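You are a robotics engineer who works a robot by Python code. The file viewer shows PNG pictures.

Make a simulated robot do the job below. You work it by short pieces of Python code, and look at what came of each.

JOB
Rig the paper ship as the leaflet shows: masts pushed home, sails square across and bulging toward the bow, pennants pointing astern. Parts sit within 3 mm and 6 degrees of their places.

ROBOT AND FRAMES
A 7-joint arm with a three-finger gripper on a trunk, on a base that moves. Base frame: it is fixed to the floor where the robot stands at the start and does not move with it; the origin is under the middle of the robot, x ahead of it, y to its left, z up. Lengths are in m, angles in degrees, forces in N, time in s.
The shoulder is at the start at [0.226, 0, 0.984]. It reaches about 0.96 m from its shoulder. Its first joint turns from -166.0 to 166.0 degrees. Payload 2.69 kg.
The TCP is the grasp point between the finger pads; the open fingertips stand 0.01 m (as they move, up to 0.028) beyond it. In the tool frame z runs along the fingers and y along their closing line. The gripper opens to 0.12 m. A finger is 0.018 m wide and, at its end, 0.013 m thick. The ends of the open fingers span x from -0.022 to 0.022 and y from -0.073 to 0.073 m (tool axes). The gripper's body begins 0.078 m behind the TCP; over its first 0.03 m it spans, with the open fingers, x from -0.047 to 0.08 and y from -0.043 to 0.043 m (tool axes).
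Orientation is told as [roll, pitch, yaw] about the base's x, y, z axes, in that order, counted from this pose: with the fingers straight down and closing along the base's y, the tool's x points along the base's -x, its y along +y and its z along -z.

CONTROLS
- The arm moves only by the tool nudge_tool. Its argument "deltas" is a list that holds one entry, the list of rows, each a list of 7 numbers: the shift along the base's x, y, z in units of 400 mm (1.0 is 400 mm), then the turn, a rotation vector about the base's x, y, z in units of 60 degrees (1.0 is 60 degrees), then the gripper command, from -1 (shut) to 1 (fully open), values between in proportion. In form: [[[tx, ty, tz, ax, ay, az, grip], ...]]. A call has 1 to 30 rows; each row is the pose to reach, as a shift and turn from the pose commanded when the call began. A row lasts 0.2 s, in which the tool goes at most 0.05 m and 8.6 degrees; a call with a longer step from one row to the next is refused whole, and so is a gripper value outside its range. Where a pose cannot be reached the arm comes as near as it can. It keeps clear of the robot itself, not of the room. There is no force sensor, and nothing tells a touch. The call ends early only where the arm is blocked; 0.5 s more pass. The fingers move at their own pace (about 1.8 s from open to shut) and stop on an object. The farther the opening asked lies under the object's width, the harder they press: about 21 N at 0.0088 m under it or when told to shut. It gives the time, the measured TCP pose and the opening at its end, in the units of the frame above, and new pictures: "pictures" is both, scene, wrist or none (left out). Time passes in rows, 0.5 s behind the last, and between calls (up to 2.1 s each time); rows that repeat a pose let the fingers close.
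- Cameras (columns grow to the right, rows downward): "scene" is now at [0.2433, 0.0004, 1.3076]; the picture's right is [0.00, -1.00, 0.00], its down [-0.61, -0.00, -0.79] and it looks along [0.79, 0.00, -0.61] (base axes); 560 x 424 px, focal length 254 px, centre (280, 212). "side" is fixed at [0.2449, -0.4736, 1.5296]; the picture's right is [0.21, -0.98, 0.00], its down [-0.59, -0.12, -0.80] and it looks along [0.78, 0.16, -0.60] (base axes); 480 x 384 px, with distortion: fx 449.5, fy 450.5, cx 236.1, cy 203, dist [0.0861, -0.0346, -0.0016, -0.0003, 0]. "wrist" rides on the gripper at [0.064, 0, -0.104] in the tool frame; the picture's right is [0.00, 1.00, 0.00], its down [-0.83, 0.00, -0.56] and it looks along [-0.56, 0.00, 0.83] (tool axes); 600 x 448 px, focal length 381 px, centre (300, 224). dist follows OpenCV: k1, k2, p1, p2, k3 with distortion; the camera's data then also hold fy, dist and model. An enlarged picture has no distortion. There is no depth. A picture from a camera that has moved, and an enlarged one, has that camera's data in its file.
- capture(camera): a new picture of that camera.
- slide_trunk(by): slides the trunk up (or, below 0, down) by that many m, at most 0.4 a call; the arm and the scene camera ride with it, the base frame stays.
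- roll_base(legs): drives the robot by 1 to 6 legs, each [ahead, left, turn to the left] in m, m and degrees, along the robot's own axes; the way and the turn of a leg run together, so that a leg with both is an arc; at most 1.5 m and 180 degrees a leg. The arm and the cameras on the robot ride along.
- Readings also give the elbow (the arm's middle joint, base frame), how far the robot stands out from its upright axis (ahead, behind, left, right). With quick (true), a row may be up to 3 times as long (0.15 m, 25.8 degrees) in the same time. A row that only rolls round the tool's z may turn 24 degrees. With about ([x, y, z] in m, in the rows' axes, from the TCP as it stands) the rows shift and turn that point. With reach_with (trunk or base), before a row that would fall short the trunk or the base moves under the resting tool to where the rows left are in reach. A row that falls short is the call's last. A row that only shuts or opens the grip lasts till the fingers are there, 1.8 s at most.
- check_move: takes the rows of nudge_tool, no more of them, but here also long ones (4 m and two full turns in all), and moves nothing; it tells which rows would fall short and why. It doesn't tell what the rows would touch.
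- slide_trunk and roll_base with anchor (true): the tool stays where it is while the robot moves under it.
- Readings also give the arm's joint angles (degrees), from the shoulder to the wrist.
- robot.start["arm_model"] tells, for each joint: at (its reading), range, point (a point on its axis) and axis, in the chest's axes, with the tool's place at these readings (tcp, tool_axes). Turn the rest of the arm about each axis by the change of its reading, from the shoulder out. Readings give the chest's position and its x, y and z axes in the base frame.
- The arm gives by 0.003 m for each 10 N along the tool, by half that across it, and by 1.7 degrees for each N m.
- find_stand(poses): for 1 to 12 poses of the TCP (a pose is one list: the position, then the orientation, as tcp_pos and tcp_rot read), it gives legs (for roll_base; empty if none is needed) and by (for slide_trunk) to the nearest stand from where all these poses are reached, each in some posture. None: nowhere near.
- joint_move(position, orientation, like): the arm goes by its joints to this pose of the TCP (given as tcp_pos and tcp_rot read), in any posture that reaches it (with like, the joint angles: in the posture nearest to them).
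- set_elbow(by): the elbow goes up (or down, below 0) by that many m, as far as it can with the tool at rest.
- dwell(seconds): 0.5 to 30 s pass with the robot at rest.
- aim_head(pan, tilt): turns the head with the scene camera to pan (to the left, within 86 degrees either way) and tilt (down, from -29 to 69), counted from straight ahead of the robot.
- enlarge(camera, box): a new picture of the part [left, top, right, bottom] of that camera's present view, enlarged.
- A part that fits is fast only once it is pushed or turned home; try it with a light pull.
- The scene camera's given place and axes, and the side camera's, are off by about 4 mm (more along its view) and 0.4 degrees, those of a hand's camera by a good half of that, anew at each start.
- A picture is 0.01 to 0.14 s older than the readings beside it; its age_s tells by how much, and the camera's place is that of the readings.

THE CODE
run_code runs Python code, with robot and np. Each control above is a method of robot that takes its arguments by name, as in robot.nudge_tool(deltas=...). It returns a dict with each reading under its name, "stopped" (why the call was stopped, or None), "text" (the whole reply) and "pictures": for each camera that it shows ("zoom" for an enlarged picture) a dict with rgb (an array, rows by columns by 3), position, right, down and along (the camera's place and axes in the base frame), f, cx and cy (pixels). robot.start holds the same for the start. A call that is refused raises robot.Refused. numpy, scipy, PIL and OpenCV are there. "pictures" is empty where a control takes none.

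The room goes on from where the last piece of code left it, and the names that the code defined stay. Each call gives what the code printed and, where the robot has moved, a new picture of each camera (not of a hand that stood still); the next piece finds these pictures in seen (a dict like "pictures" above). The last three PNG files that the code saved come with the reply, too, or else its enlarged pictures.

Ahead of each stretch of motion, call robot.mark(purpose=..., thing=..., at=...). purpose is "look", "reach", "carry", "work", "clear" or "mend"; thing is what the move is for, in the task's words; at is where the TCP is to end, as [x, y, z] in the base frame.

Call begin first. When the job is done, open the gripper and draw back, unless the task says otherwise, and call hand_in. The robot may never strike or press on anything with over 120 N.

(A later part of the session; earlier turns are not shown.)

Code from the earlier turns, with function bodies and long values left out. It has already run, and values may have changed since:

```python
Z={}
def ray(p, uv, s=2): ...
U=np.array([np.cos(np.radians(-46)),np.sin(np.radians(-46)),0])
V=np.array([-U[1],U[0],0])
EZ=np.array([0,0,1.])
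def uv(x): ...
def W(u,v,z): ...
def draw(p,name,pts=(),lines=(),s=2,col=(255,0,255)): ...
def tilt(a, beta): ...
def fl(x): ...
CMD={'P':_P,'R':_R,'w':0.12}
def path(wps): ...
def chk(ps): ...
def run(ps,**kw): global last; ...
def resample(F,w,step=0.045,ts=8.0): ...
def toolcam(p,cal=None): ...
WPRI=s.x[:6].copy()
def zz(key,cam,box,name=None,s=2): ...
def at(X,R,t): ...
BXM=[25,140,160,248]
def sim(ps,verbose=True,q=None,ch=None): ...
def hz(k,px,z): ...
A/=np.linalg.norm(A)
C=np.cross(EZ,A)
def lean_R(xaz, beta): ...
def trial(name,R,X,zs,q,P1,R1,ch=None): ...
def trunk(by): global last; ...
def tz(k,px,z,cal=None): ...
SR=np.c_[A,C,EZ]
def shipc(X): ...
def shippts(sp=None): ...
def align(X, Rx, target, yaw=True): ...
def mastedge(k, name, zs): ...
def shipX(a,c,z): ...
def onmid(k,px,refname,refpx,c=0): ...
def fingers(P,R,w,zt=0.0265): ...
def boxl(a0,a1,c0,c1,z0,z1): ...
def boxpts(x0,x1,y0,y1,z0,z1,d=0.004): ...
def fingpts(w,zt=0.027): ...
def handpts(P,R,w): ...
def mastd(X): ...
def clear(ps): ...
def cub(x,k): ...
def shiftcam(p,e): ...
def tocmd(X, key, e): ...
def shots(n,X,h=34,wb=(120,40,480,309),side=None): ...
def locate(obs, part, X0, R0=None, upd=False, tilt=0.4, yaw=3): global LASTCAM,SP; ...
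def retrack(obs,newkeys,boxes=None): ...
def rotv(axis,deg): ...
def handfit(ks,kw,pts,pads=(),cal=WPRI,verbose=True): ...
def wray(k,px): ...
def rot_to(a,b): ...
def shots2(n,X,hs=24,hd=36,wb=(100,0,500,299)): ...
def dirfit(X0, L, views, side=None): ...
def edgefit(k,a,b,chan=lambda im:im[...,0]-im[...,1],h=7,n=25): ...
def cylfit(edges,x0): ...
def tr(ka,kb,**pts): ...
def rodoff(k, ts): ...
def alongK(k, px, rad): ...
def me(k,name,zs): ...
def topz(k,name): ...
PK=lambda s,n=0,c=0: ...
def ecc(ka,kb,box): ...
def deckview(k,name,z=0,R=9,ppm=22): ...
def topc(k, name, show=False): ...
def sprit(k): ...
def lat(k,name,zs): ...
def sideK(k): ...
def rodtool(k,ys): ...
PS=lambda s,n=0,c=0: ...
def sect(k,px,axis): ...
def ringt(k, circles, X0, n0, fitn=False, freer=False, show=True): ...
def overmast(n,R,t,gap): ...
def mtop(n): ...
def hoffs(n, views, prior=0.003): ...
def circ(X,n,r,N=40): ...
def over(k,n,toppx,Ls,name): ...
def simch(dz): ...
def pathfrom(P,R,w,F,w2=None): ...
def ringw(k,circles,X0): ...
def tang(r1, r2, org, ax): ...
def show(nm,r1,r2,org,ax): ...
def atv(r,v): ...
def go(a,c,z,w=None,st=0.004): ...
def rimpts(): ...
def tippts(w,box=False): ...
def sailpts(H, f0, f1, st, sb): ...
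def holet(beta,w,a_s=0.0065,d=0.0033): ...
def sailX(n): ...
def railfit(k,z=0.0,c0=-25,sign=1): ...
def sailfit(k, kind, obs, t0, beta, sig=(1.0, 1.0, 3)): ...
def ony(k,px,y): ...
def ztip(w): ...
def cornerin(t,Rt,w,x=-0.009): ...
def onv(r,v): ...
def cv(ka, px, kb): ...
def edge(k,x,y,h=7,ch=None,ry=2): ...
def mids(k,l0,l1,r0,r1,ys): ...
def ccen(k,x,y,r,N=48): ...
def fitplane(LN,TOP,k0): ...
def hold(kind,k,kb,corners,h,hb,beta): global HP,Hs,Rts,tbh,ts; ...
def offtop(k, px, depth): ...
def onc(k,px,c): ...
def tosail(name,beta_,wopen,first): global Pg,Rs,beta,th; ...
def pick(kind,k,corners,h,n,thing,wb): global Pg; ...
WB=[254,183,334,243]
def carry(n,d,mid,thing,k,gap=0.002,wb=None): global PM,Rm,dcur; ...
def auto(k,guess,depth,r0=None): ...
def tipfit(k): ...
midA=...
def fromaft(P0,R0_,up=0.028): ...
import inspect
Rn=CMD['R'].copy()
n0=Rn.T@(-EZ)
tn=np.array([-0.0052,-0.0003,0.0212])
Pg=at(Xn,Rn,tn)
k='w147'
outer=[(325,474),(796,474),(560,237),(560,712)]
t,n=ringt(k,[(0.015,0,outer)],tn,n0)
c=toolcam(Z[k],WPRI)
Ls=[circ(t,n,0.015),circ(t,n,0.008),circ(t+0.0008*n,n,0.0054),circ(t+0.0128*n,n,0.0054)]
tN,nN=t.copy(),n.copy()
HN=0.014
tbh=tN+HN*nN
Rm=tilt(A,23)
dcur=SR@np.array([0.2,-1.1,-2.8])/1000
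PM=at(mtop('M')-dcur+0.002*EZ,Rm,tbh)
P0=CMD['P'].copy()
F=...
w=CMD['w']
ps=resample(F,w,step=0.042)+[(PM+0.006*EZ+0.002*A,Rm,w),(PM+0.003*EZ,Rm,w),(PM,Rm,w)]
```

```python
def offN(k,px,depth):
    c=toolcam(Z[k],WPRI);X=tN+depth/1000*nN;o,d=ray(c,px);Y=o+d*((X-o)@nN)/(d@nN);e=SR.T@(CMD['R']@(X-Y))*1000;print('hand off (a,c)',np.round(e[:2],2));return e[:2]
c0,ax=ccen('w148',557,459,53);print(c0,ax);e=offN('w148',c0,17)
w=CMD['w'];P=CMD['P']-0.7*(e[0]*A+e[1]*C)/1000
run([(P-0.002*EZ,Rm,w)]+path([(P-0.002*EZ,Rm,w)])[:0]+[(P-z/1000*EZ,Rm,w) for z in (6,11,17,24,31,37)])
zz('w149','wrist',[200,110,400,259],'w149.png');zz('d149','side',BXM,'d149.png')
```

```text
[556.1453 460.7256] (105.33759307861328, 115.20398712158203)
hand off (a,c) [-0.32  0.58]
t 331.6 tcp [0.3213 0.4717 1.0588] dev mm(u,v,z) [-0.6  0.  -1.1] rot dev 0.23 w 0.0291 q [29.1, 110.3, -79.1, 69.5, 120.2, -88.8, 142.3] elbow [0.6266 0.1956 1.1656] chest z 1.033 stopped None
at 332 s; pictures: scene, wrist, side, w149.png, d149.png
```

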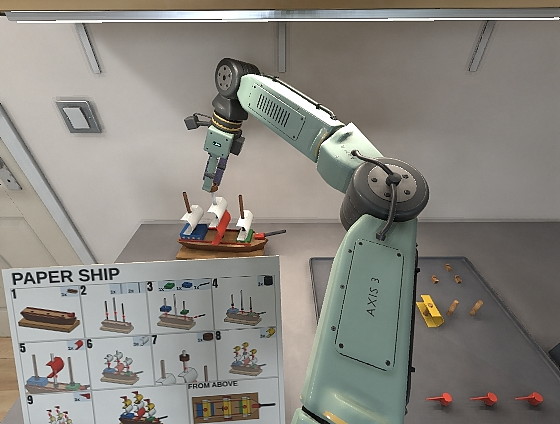

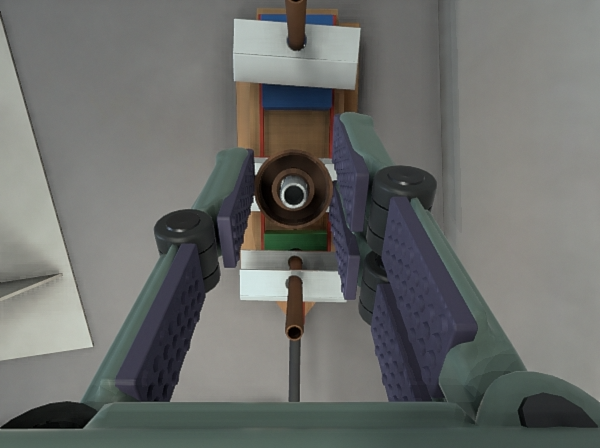

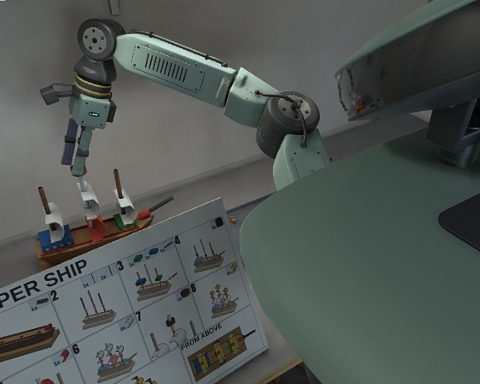

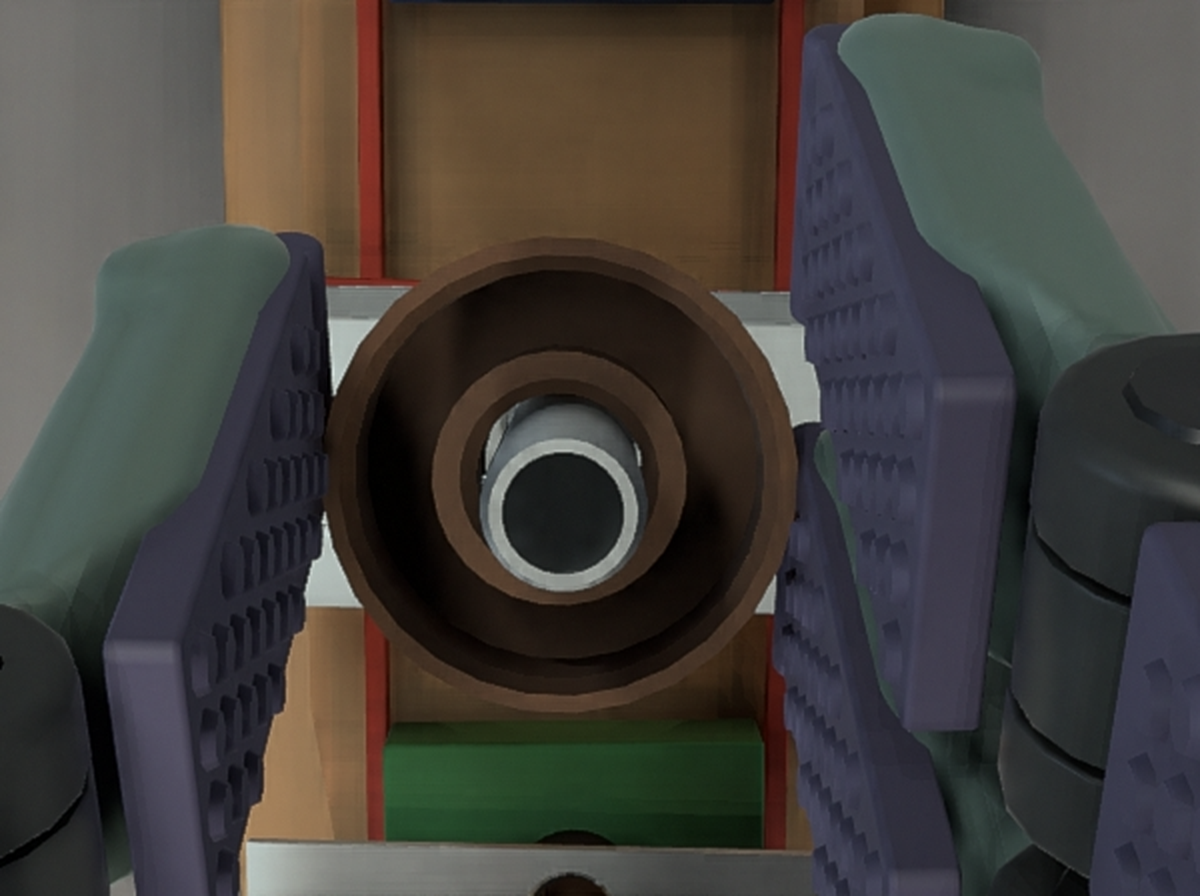

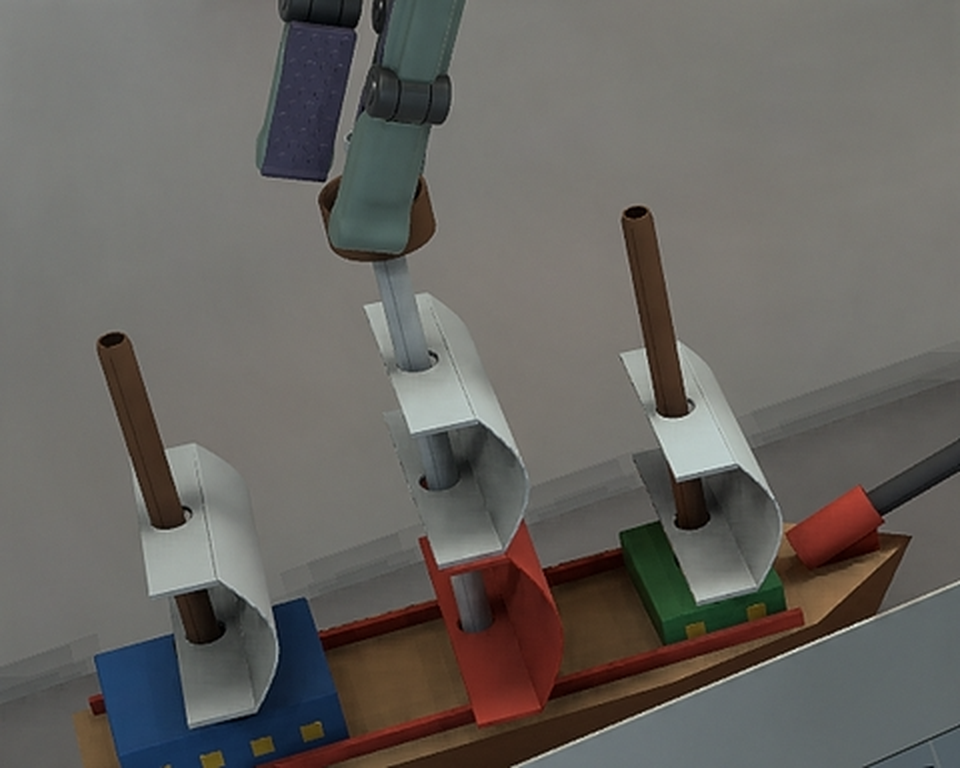

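```python
c0,ax=ccen('w149',563,514,61);print(c0,ax);e=offN('w149',c0,-23)
P=CMD['P']-0.7*(e[0]*A+e[1]*C)/1000
run([(P-z/1000*EZ,Rm,w) for z in (7,15,23,31,37,40)])
zz('w150','wrist',[200,110,400,259],'w150.png');zz('d150','side',BXM,'d150.png')
```

```text
[563.0872 513.2177] (121.77452087402344, 122.12987518310547)
hand off (a,c) [ 0.36 -0.49]
t 333.1 tcp [0.3201 0.4714 1.0197] dev mm(u,v,z) [-1.5 -0.7 -0.2] rot dev 0.23 w 0.0291 q [30.5, 106.8, -80.2, 73.7, 117.6, -85.5, 143.1] elbow [0.6408 0.1987 1.1432] chest z 1.0329 stopped None
at 333 s; pictures: scene, wrist, side, w150.png, d150.png
```

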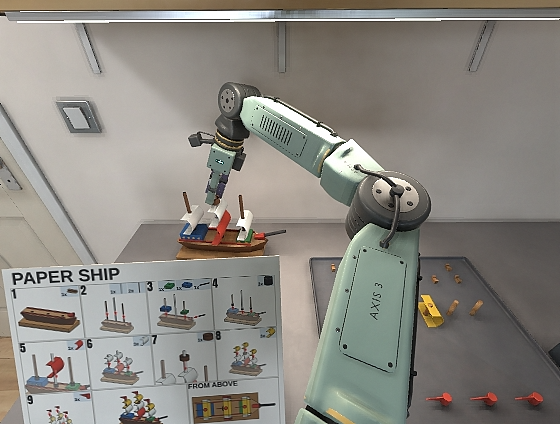

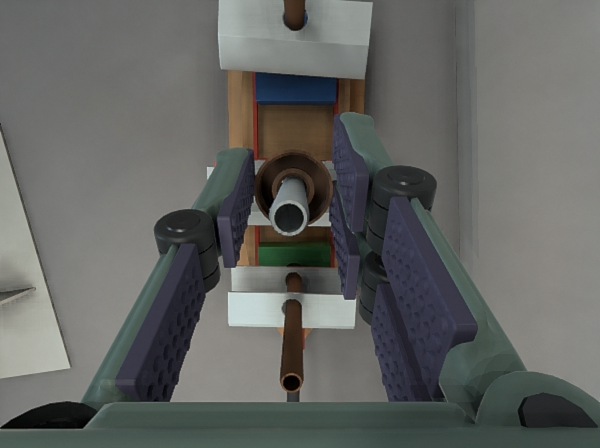

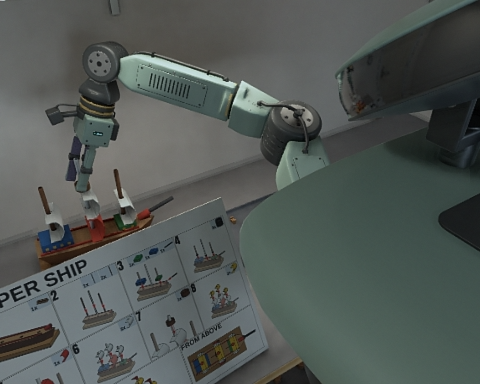

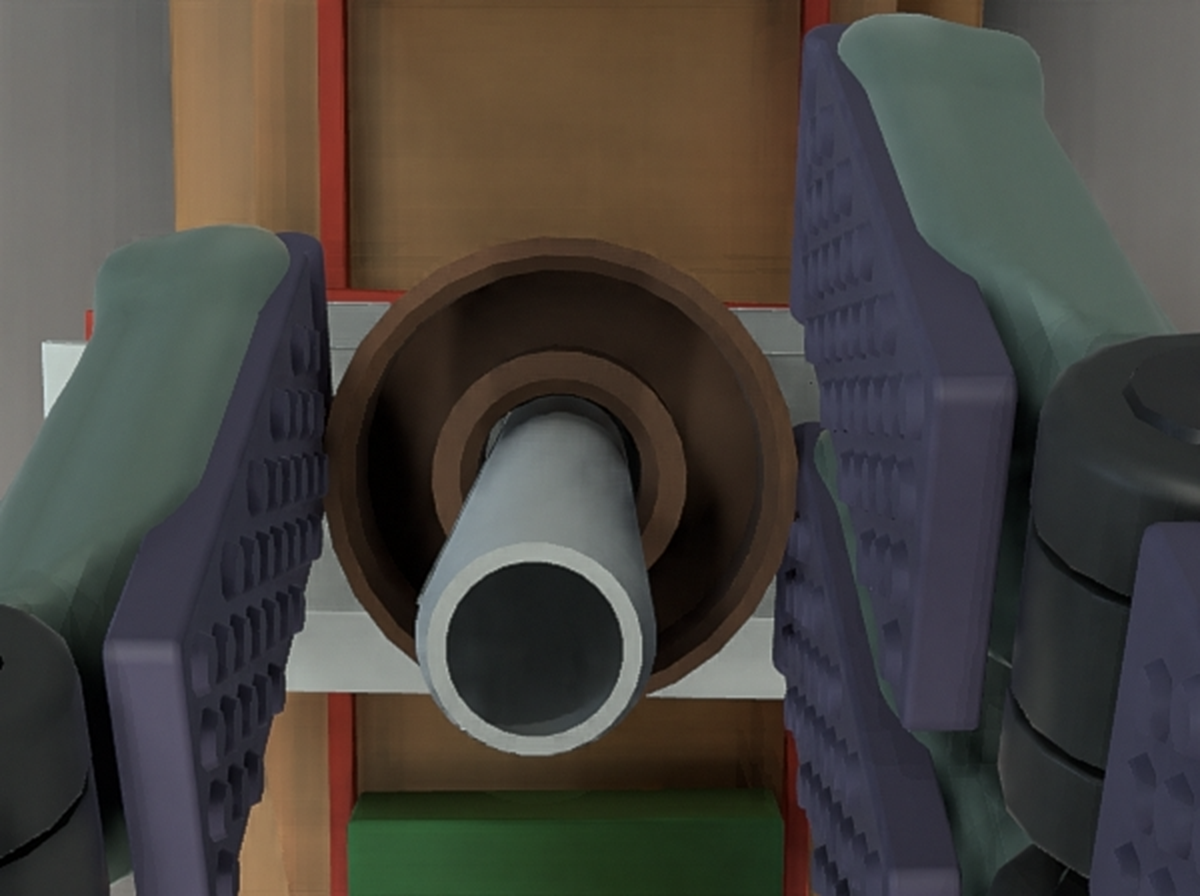

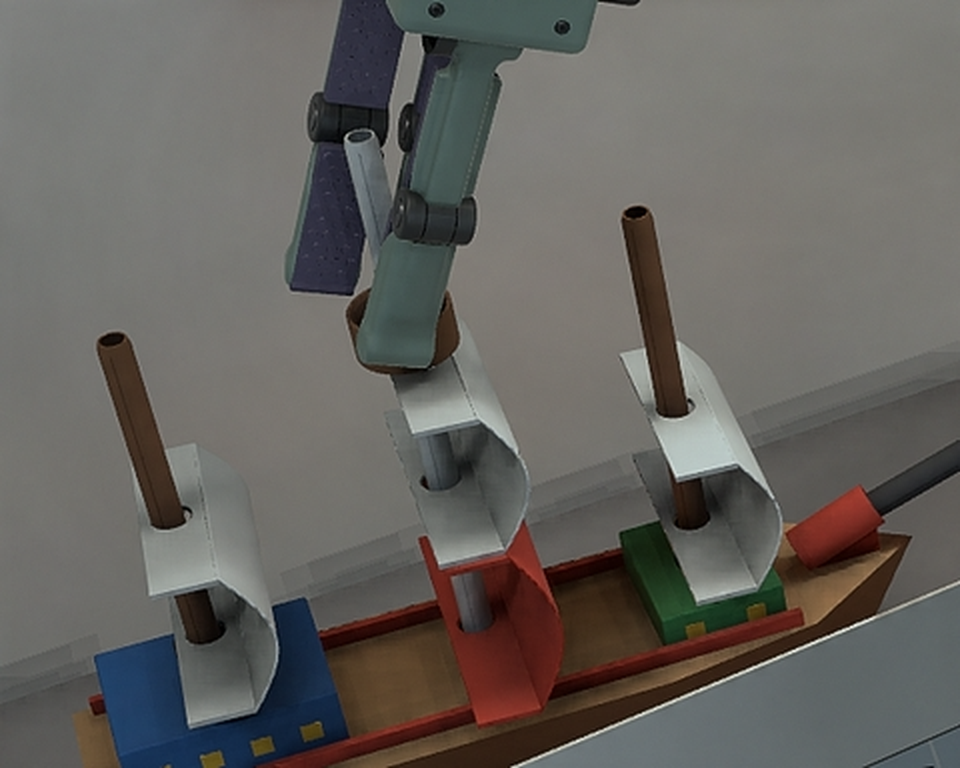

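```python
Pd=CMD['P']-0.0035*EZ-0.0002*C;sv_=dict(CMD)
CMD.update(P=Pd,w=0.042)
ps=tosail('y1',26,0.065,[(Pd+0.052*EZ+0.003*A,Rm),(Pd+0.06*EZ+0.05*A,Rm),(Pd+0.05*EZ+0.14*A-0.02*C,Rm)])
print([(np.round(shipc(p[0])*1000)).astype(int).tolist() for p in ps])
CMD.update(sv_)
```

```text
sim: n 15 q [ 91.  83. -79. 112. 112. -94. 113.] elbow [ 0.8563 -0.0874  0.9945] min elbow z 0.994 leaf 0.145 err 0.0000 wrist top 1.291 margin 14
hand: leaflet 0.131 masts mm {'A': np.float64(67.6), 'M': np.float64(27.0), 'F': np.float64(40.2)} lowest z 0.8297
every row is in reach
[[5, 1, 200], [41, 1, 214], [84, -6, 212], [127, -16, 208], [163, -33, 194], [196, -55, 174], [228, -77, 155], [261, -100, 135], [294, -122, 116], [326, -144, 97], [353, -164, 70], [369, -181, 33], [369, -181, 15], [369, -181, 7], [369, -181, 3]]
at 333 s; pictures: scene, wrist, side
```

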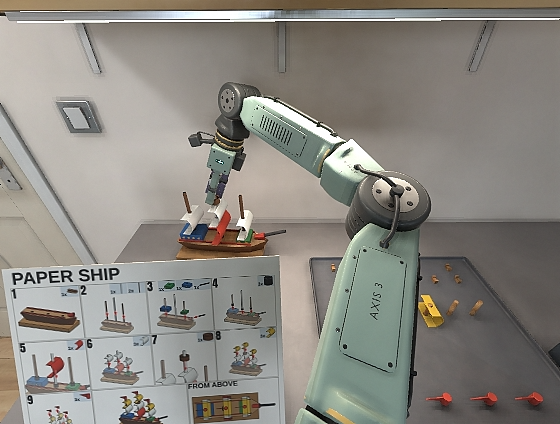

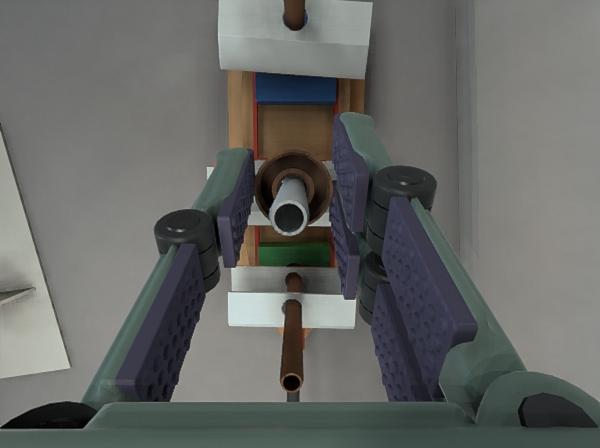

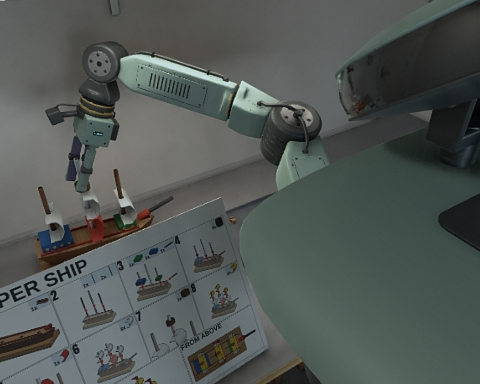

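```python
run([(Pd,Rm,w),(Pd,Rm,0.042)])
robot.mark(purpose='reach',thing='yellow sail',at=fl(Pg))
run(ps)
zz('w151','wrist',[120,90,480,359],'w151.png');zz('d151','side',BXM,'d151.png')
print([topc('d151',n) for n in 'AMF'])
```

```text
t 334.0 tcp [0.3213 0.4724 1.017 ] dev mm(u,v,z) [-0.3  0.5  0.6] rot dev 0.23 w 0.0417 q [30.6, 106.6, -80.2, 74.0, 117.4, -85.3, 143.2] elbow [0.6434 0.2022 1.1414] chest z 1.0329 stopped None
t 337.4 tcp [0.6677 0.2559 0.8623] dev mm(u,v,z) [-0.2  1.2 -1.4] rot dev 0.11 w 0.0648 q [91.4, 83.9, -79.5, 111.8, 112.6, -92.6, 112.9] elbow [ 0.8598 -0.0895  1.0033] chest z 1.0331 stopped None
[(-0.6, 0.01), (-0.29, -0.3), (-0.46, 0.4)]
at 337 s; pictures: scene, wrist, side, w151.png, d151.png
```

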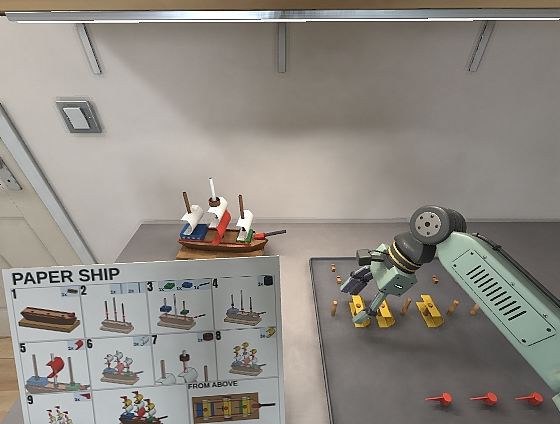

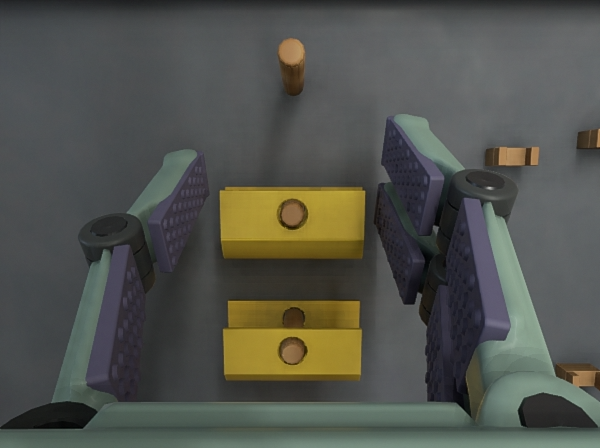

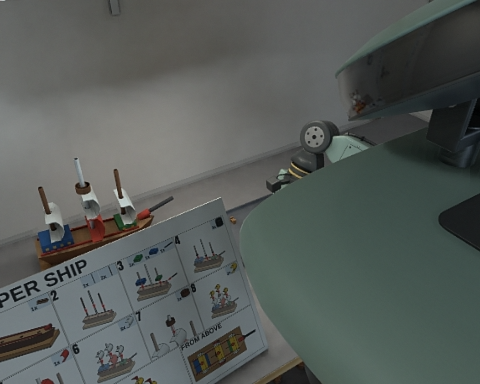

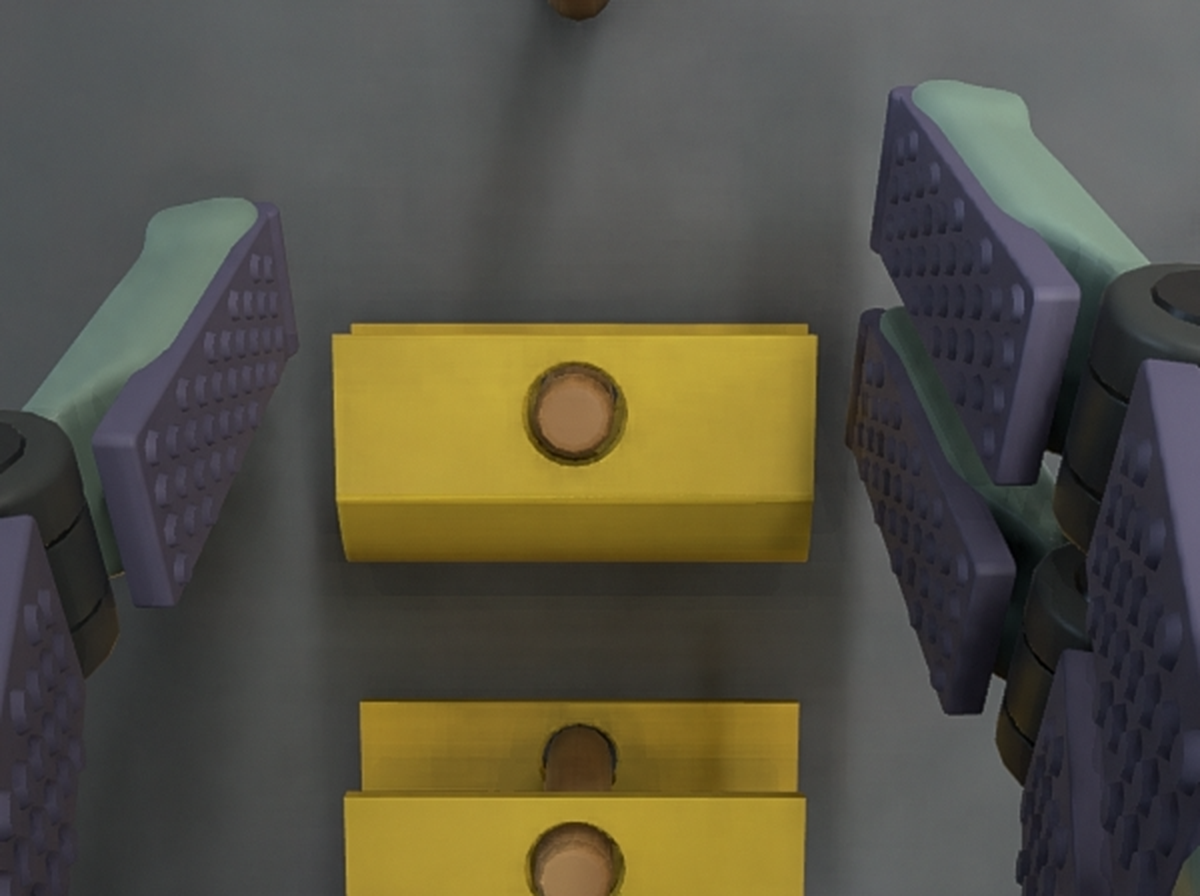

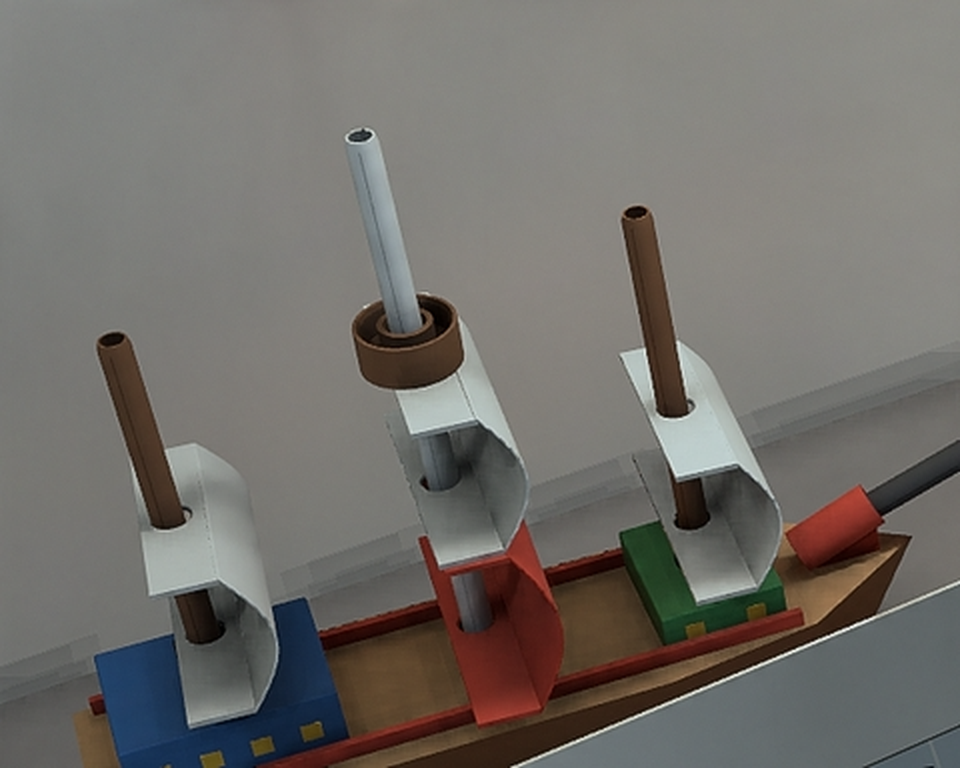

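```python
pick('y','w151',[(333,335),(817,335),(337,499),(813,499)],(575,413),152,'yellow sail',WB)
```

```text
hole in tool mm [-13.46  -0.54  17.99] roll,pitch,yaw [-0.03  0.13 -0.02] res 1.5
[-6.9  0.5 -4.1] [ 0.4 -0.2  0.8]
t 338.3 tcp [0.6666 0.2539 0.8637] dev mm(u,v,z) [-1.6 -0.6 -0.6] rot dev 0.18 w 0.0547 q [91.6, 84.0, -80.0, 111.9, 112.6, -92.2, 112.7] elbow [ 0.8575 -0.0885  1.008 ] chest z 1.0367 stopped None
t 340.1 tcp [0.6673 0.2546 0.91  ] dev mm(u,v,z) [-0.9  0.1 -0.3] rot dev 0.18 w 0.0547 q [90.6, 87.0, -75.1, 110.7, 116.9, -95.2, 114.6] elbow [ 0.8547 -0.0825  1.0266] chest z 1.0367 stopped None
at 340 s; pictures: scene, wrist, side, w152.png, w152b.png
```

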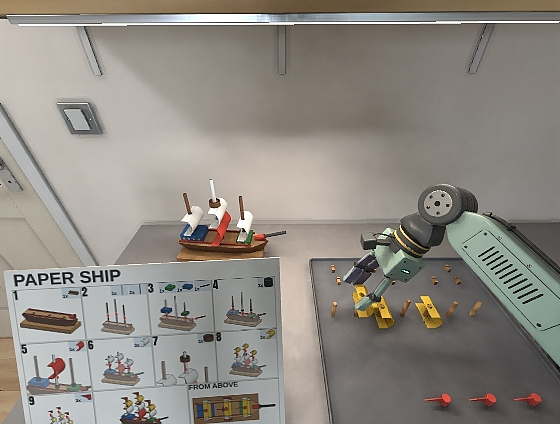

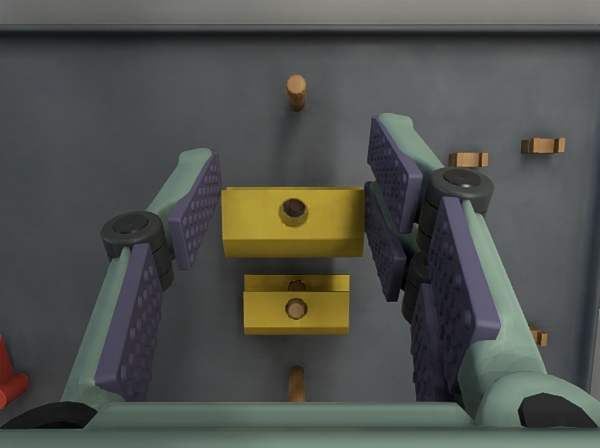

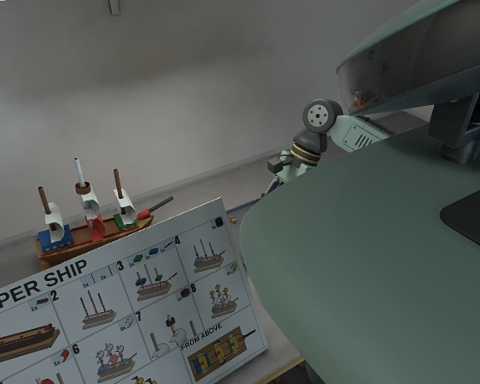

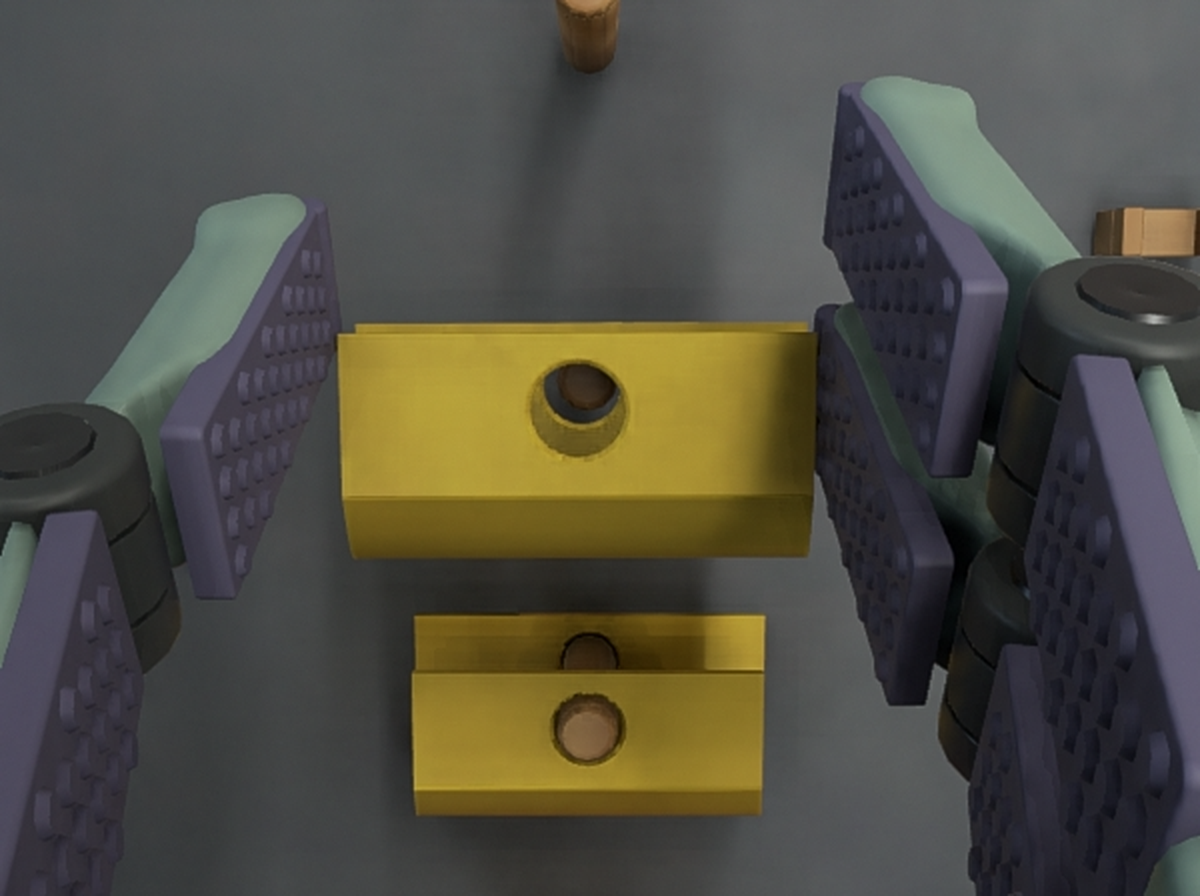

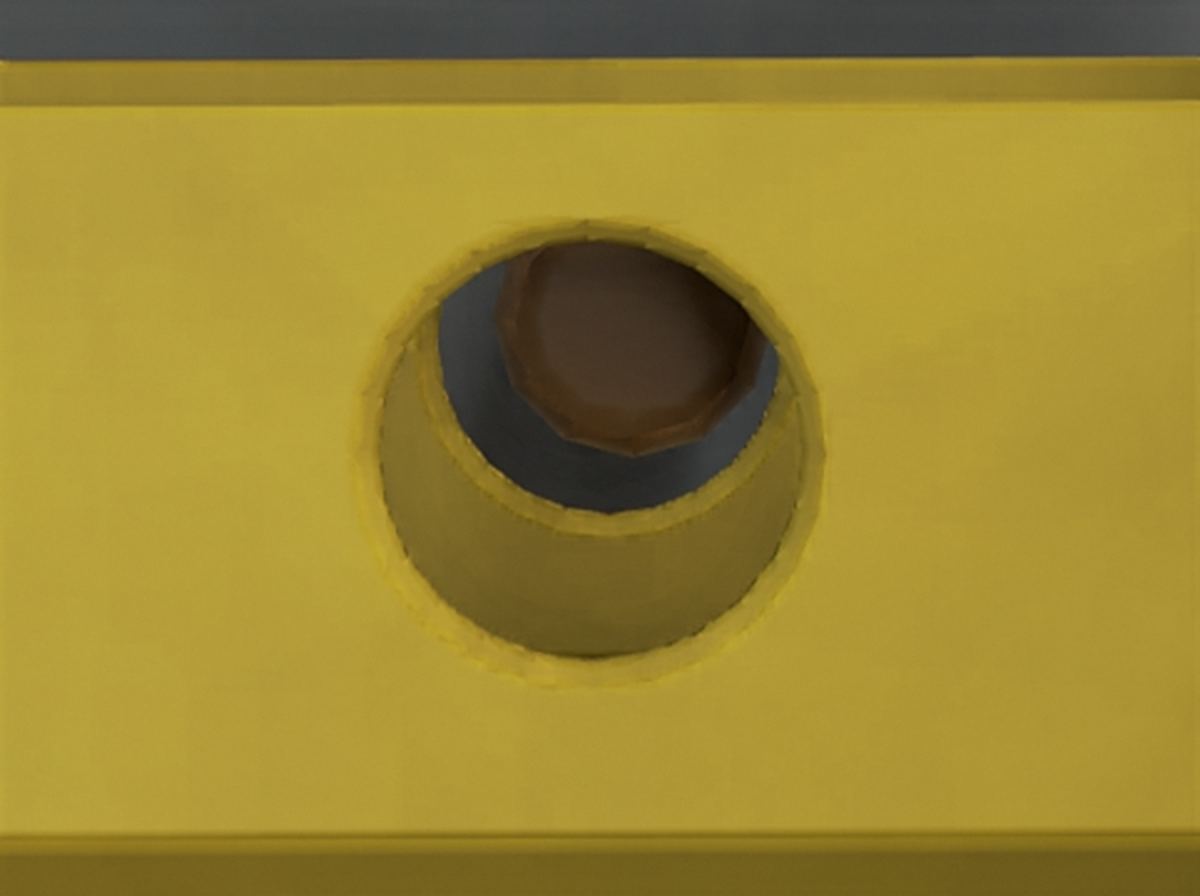

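```python
hold('y','w152','w152b',[(338,335),(817,332),(342,496),(813,494)],(592,448.5),(610,343),26)
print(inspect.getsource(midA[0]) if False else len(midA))
ps=carry('A',(0.3,-0.9,-2.2),midA,'yellow sail',None);chk(ps)
```

```text
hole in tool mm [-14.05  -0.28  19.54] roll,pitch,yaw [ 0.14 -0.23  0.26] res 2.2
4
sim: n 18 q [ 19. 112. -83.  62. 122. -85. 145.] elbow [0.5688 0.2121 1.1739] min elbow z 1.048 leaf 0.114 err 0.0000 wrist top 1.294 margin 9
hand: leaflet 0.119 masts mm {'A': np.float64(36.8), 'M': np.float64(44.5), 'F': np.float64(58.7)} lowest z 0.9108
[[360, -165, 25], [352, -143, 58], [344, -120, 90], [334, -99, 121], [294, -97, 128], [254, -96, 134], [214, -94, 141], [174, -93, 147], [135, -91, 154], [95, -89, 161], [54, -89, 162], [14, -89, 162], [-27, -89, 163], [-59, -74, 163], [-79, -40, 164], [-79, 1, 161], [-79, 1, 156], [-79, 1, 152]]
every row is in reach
at 340 s; pictures: scene, wrist, side
```

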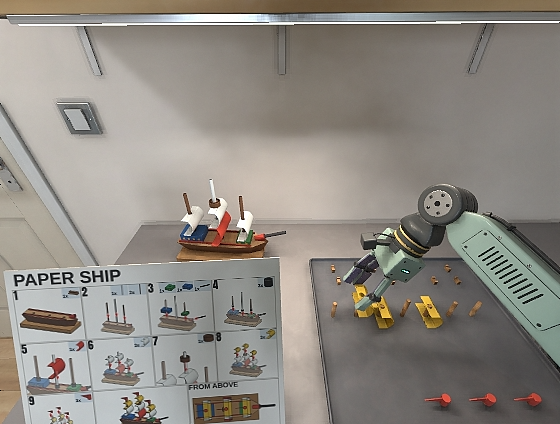

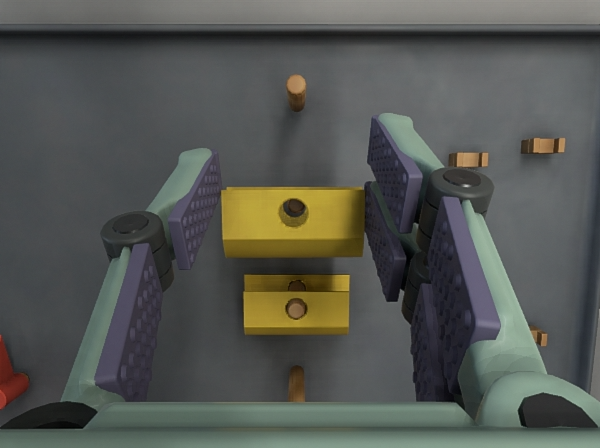

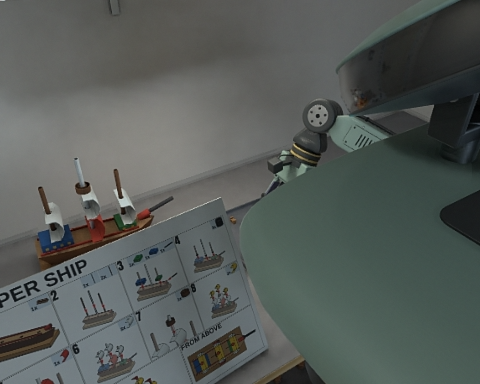

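```python
robot.mark(purpose='carry',thing='yellow sail',at=fl(PM-0.068*EZ))
run(ps)
clear([(PM-0.068*EZ,Rm,0.066)])
zz('w153','wrist',WB,'w153.png');zz('d153','side',BXM,'d153.png')
```

```text
t 344.1 tcp [0.2347 0.479  1.072 ] dev mm(u,v,z) [-1.6 -1.7  0.6] rot dev 0.26 w 0.0547 q [18.1, 109.9, -80.0, 62.2, 118.6, -86.4, 145.9] elbow [0.5683 0.2176 1.1639] chest z 1.0373 stopped None
hand: leaflet 0.247 masts mm {'A': np.float64(27.2), 'M': np.float64(6.8), 'F': np.float64(87.1)} lowest z 0.9693
at 344 s; pictures: scene, wrist, side, w153.png, d153.png
```

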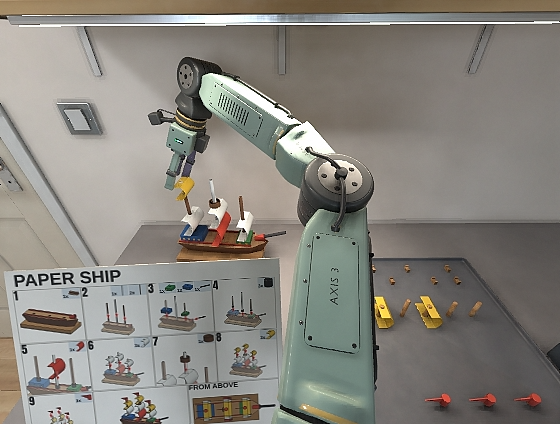

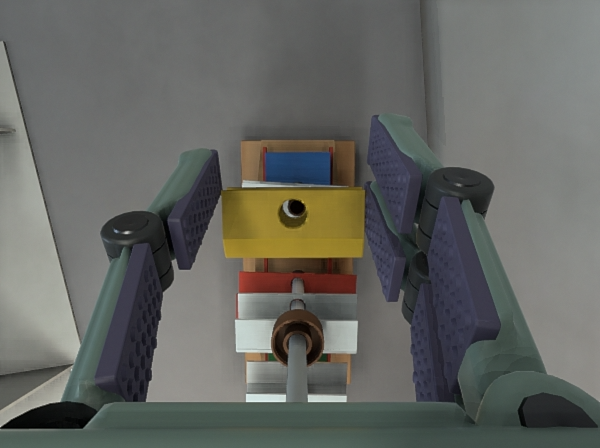

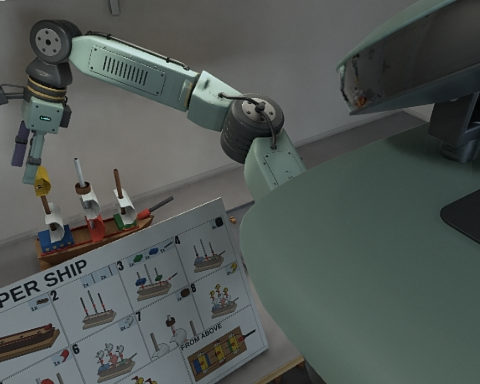

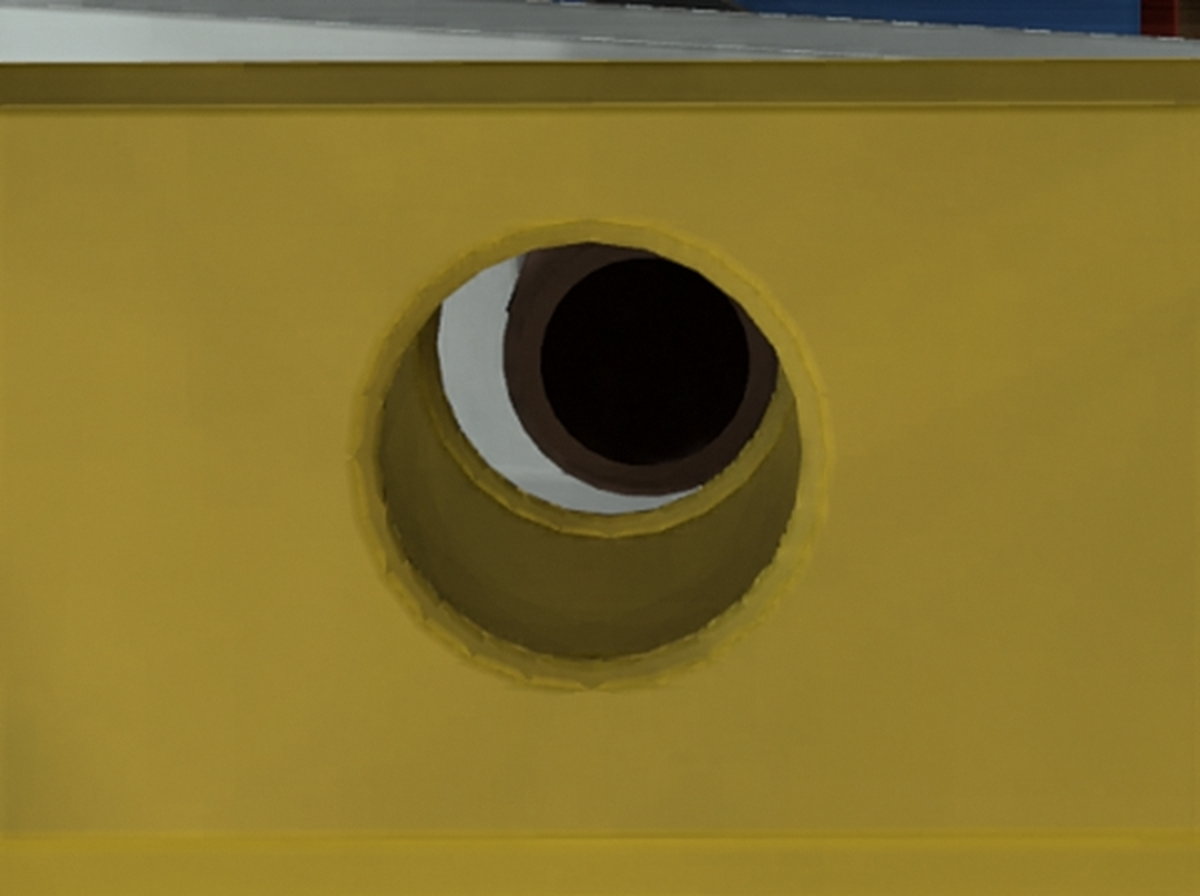

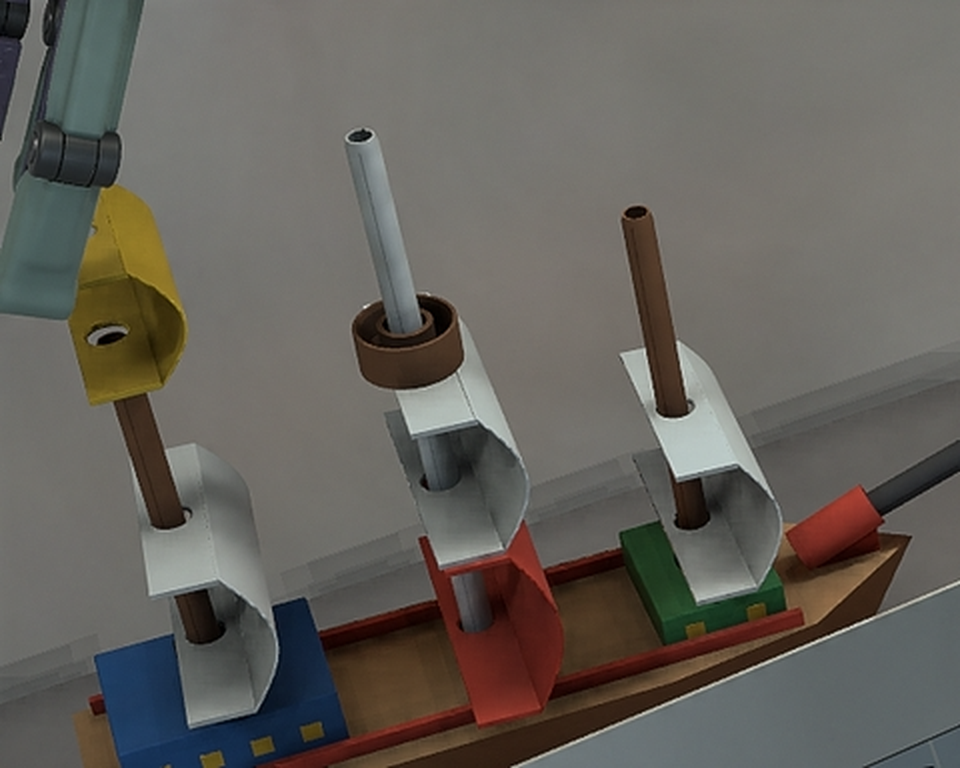

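```python
e=offtop('w153',(645,361),38)
for z in (55,60,63,66):clear([(PM-z/1000*EZ,Rm,0.066)])
go(-0.6*e[0],-0.6*e[1],-0.5)
zz('w154','wrist',WB,'w154.png')
```

```text
hand off (a,c) [-0.91 -1.07]
hand: leaflet 0.245 masts mm {'A': np.float64(27.3), 'M': np.float64(19.8), 'F': np.float64(95.6)} lowest z 0.9823
hand: leaflet 0.246 masts mm {'A': np.float64(27.3), 'M': np.float64(14.8), 'F': np.float64(92.2)} lowest z 0.9773
hand: leaflet 0.246 masts mm {'A': np.float64(27.3), 'M': np.float64(11.8), 'F': np.float64(90.2)} lowest z 0.9743
hand: leaflet 0.247 masts mm {'A': np.float64(27.2), 'M': np.float64(8.8), 'F': np.float64(88.3)} lowest z 0.9713
t 344.6 tcp [0.2352 0.4803 1.069 ] dev mm(u,v,z) [-1.8 -0.9 -1.9] rot dev 0.28 w 0.0547 q [18.1, 109.8, -80.0, 62.1, 118.5, -86.3, 145.7] elbow [0.5645 0.2172 1.1644] chest z 1.0373 stopped None
at 345 s; pictures: scene, wrist, side, w154.png
```

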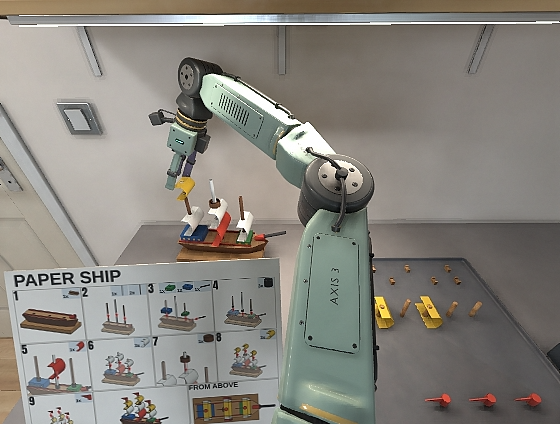

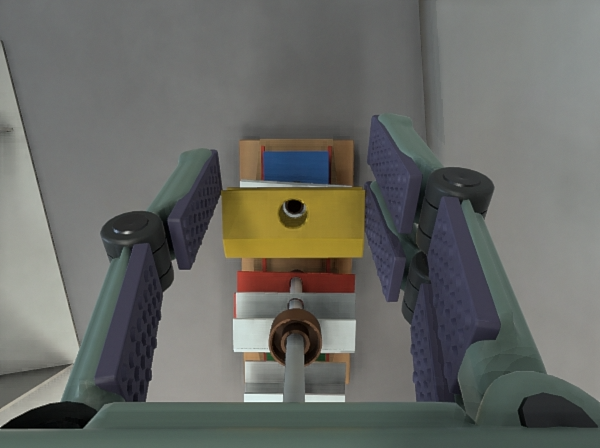

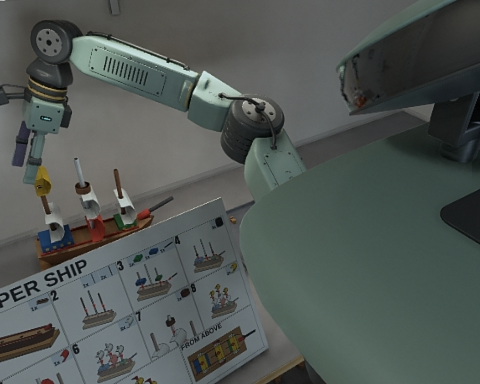

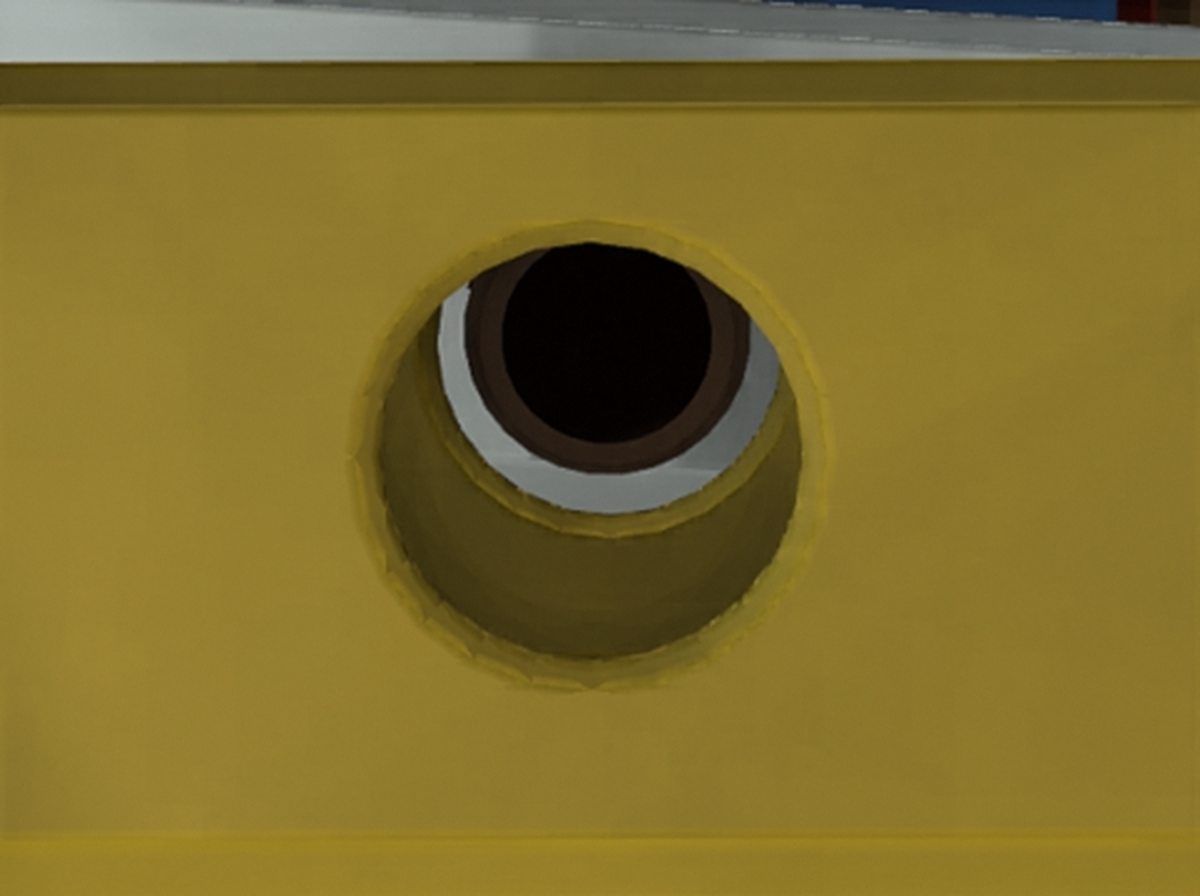

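```python
e=offtop('w154',(607,337),37)
go(0,0,-32,st=0.0055)
zz('w155','wrist',WB,'w155.png');zz('d155','side',BXM,'d155.png')
```

```text
hand off (a,c) [-0.05  0.14]
t 346.1 tcp [0.2355 0.48   1.0384] dev mm(u,v,z) [-1.4 -1.3 -0.5] rot dev 0.26 w 0.0547 q [19.6, 107.0, -80.6, 66.0, 116.7, -83.6, 146.6] elbow [0.5766 0.2237 1.1501] chest z 1.0373 stopped None
at 346 s; pictures: scene, wrist, side, w155.png, d155.png
```

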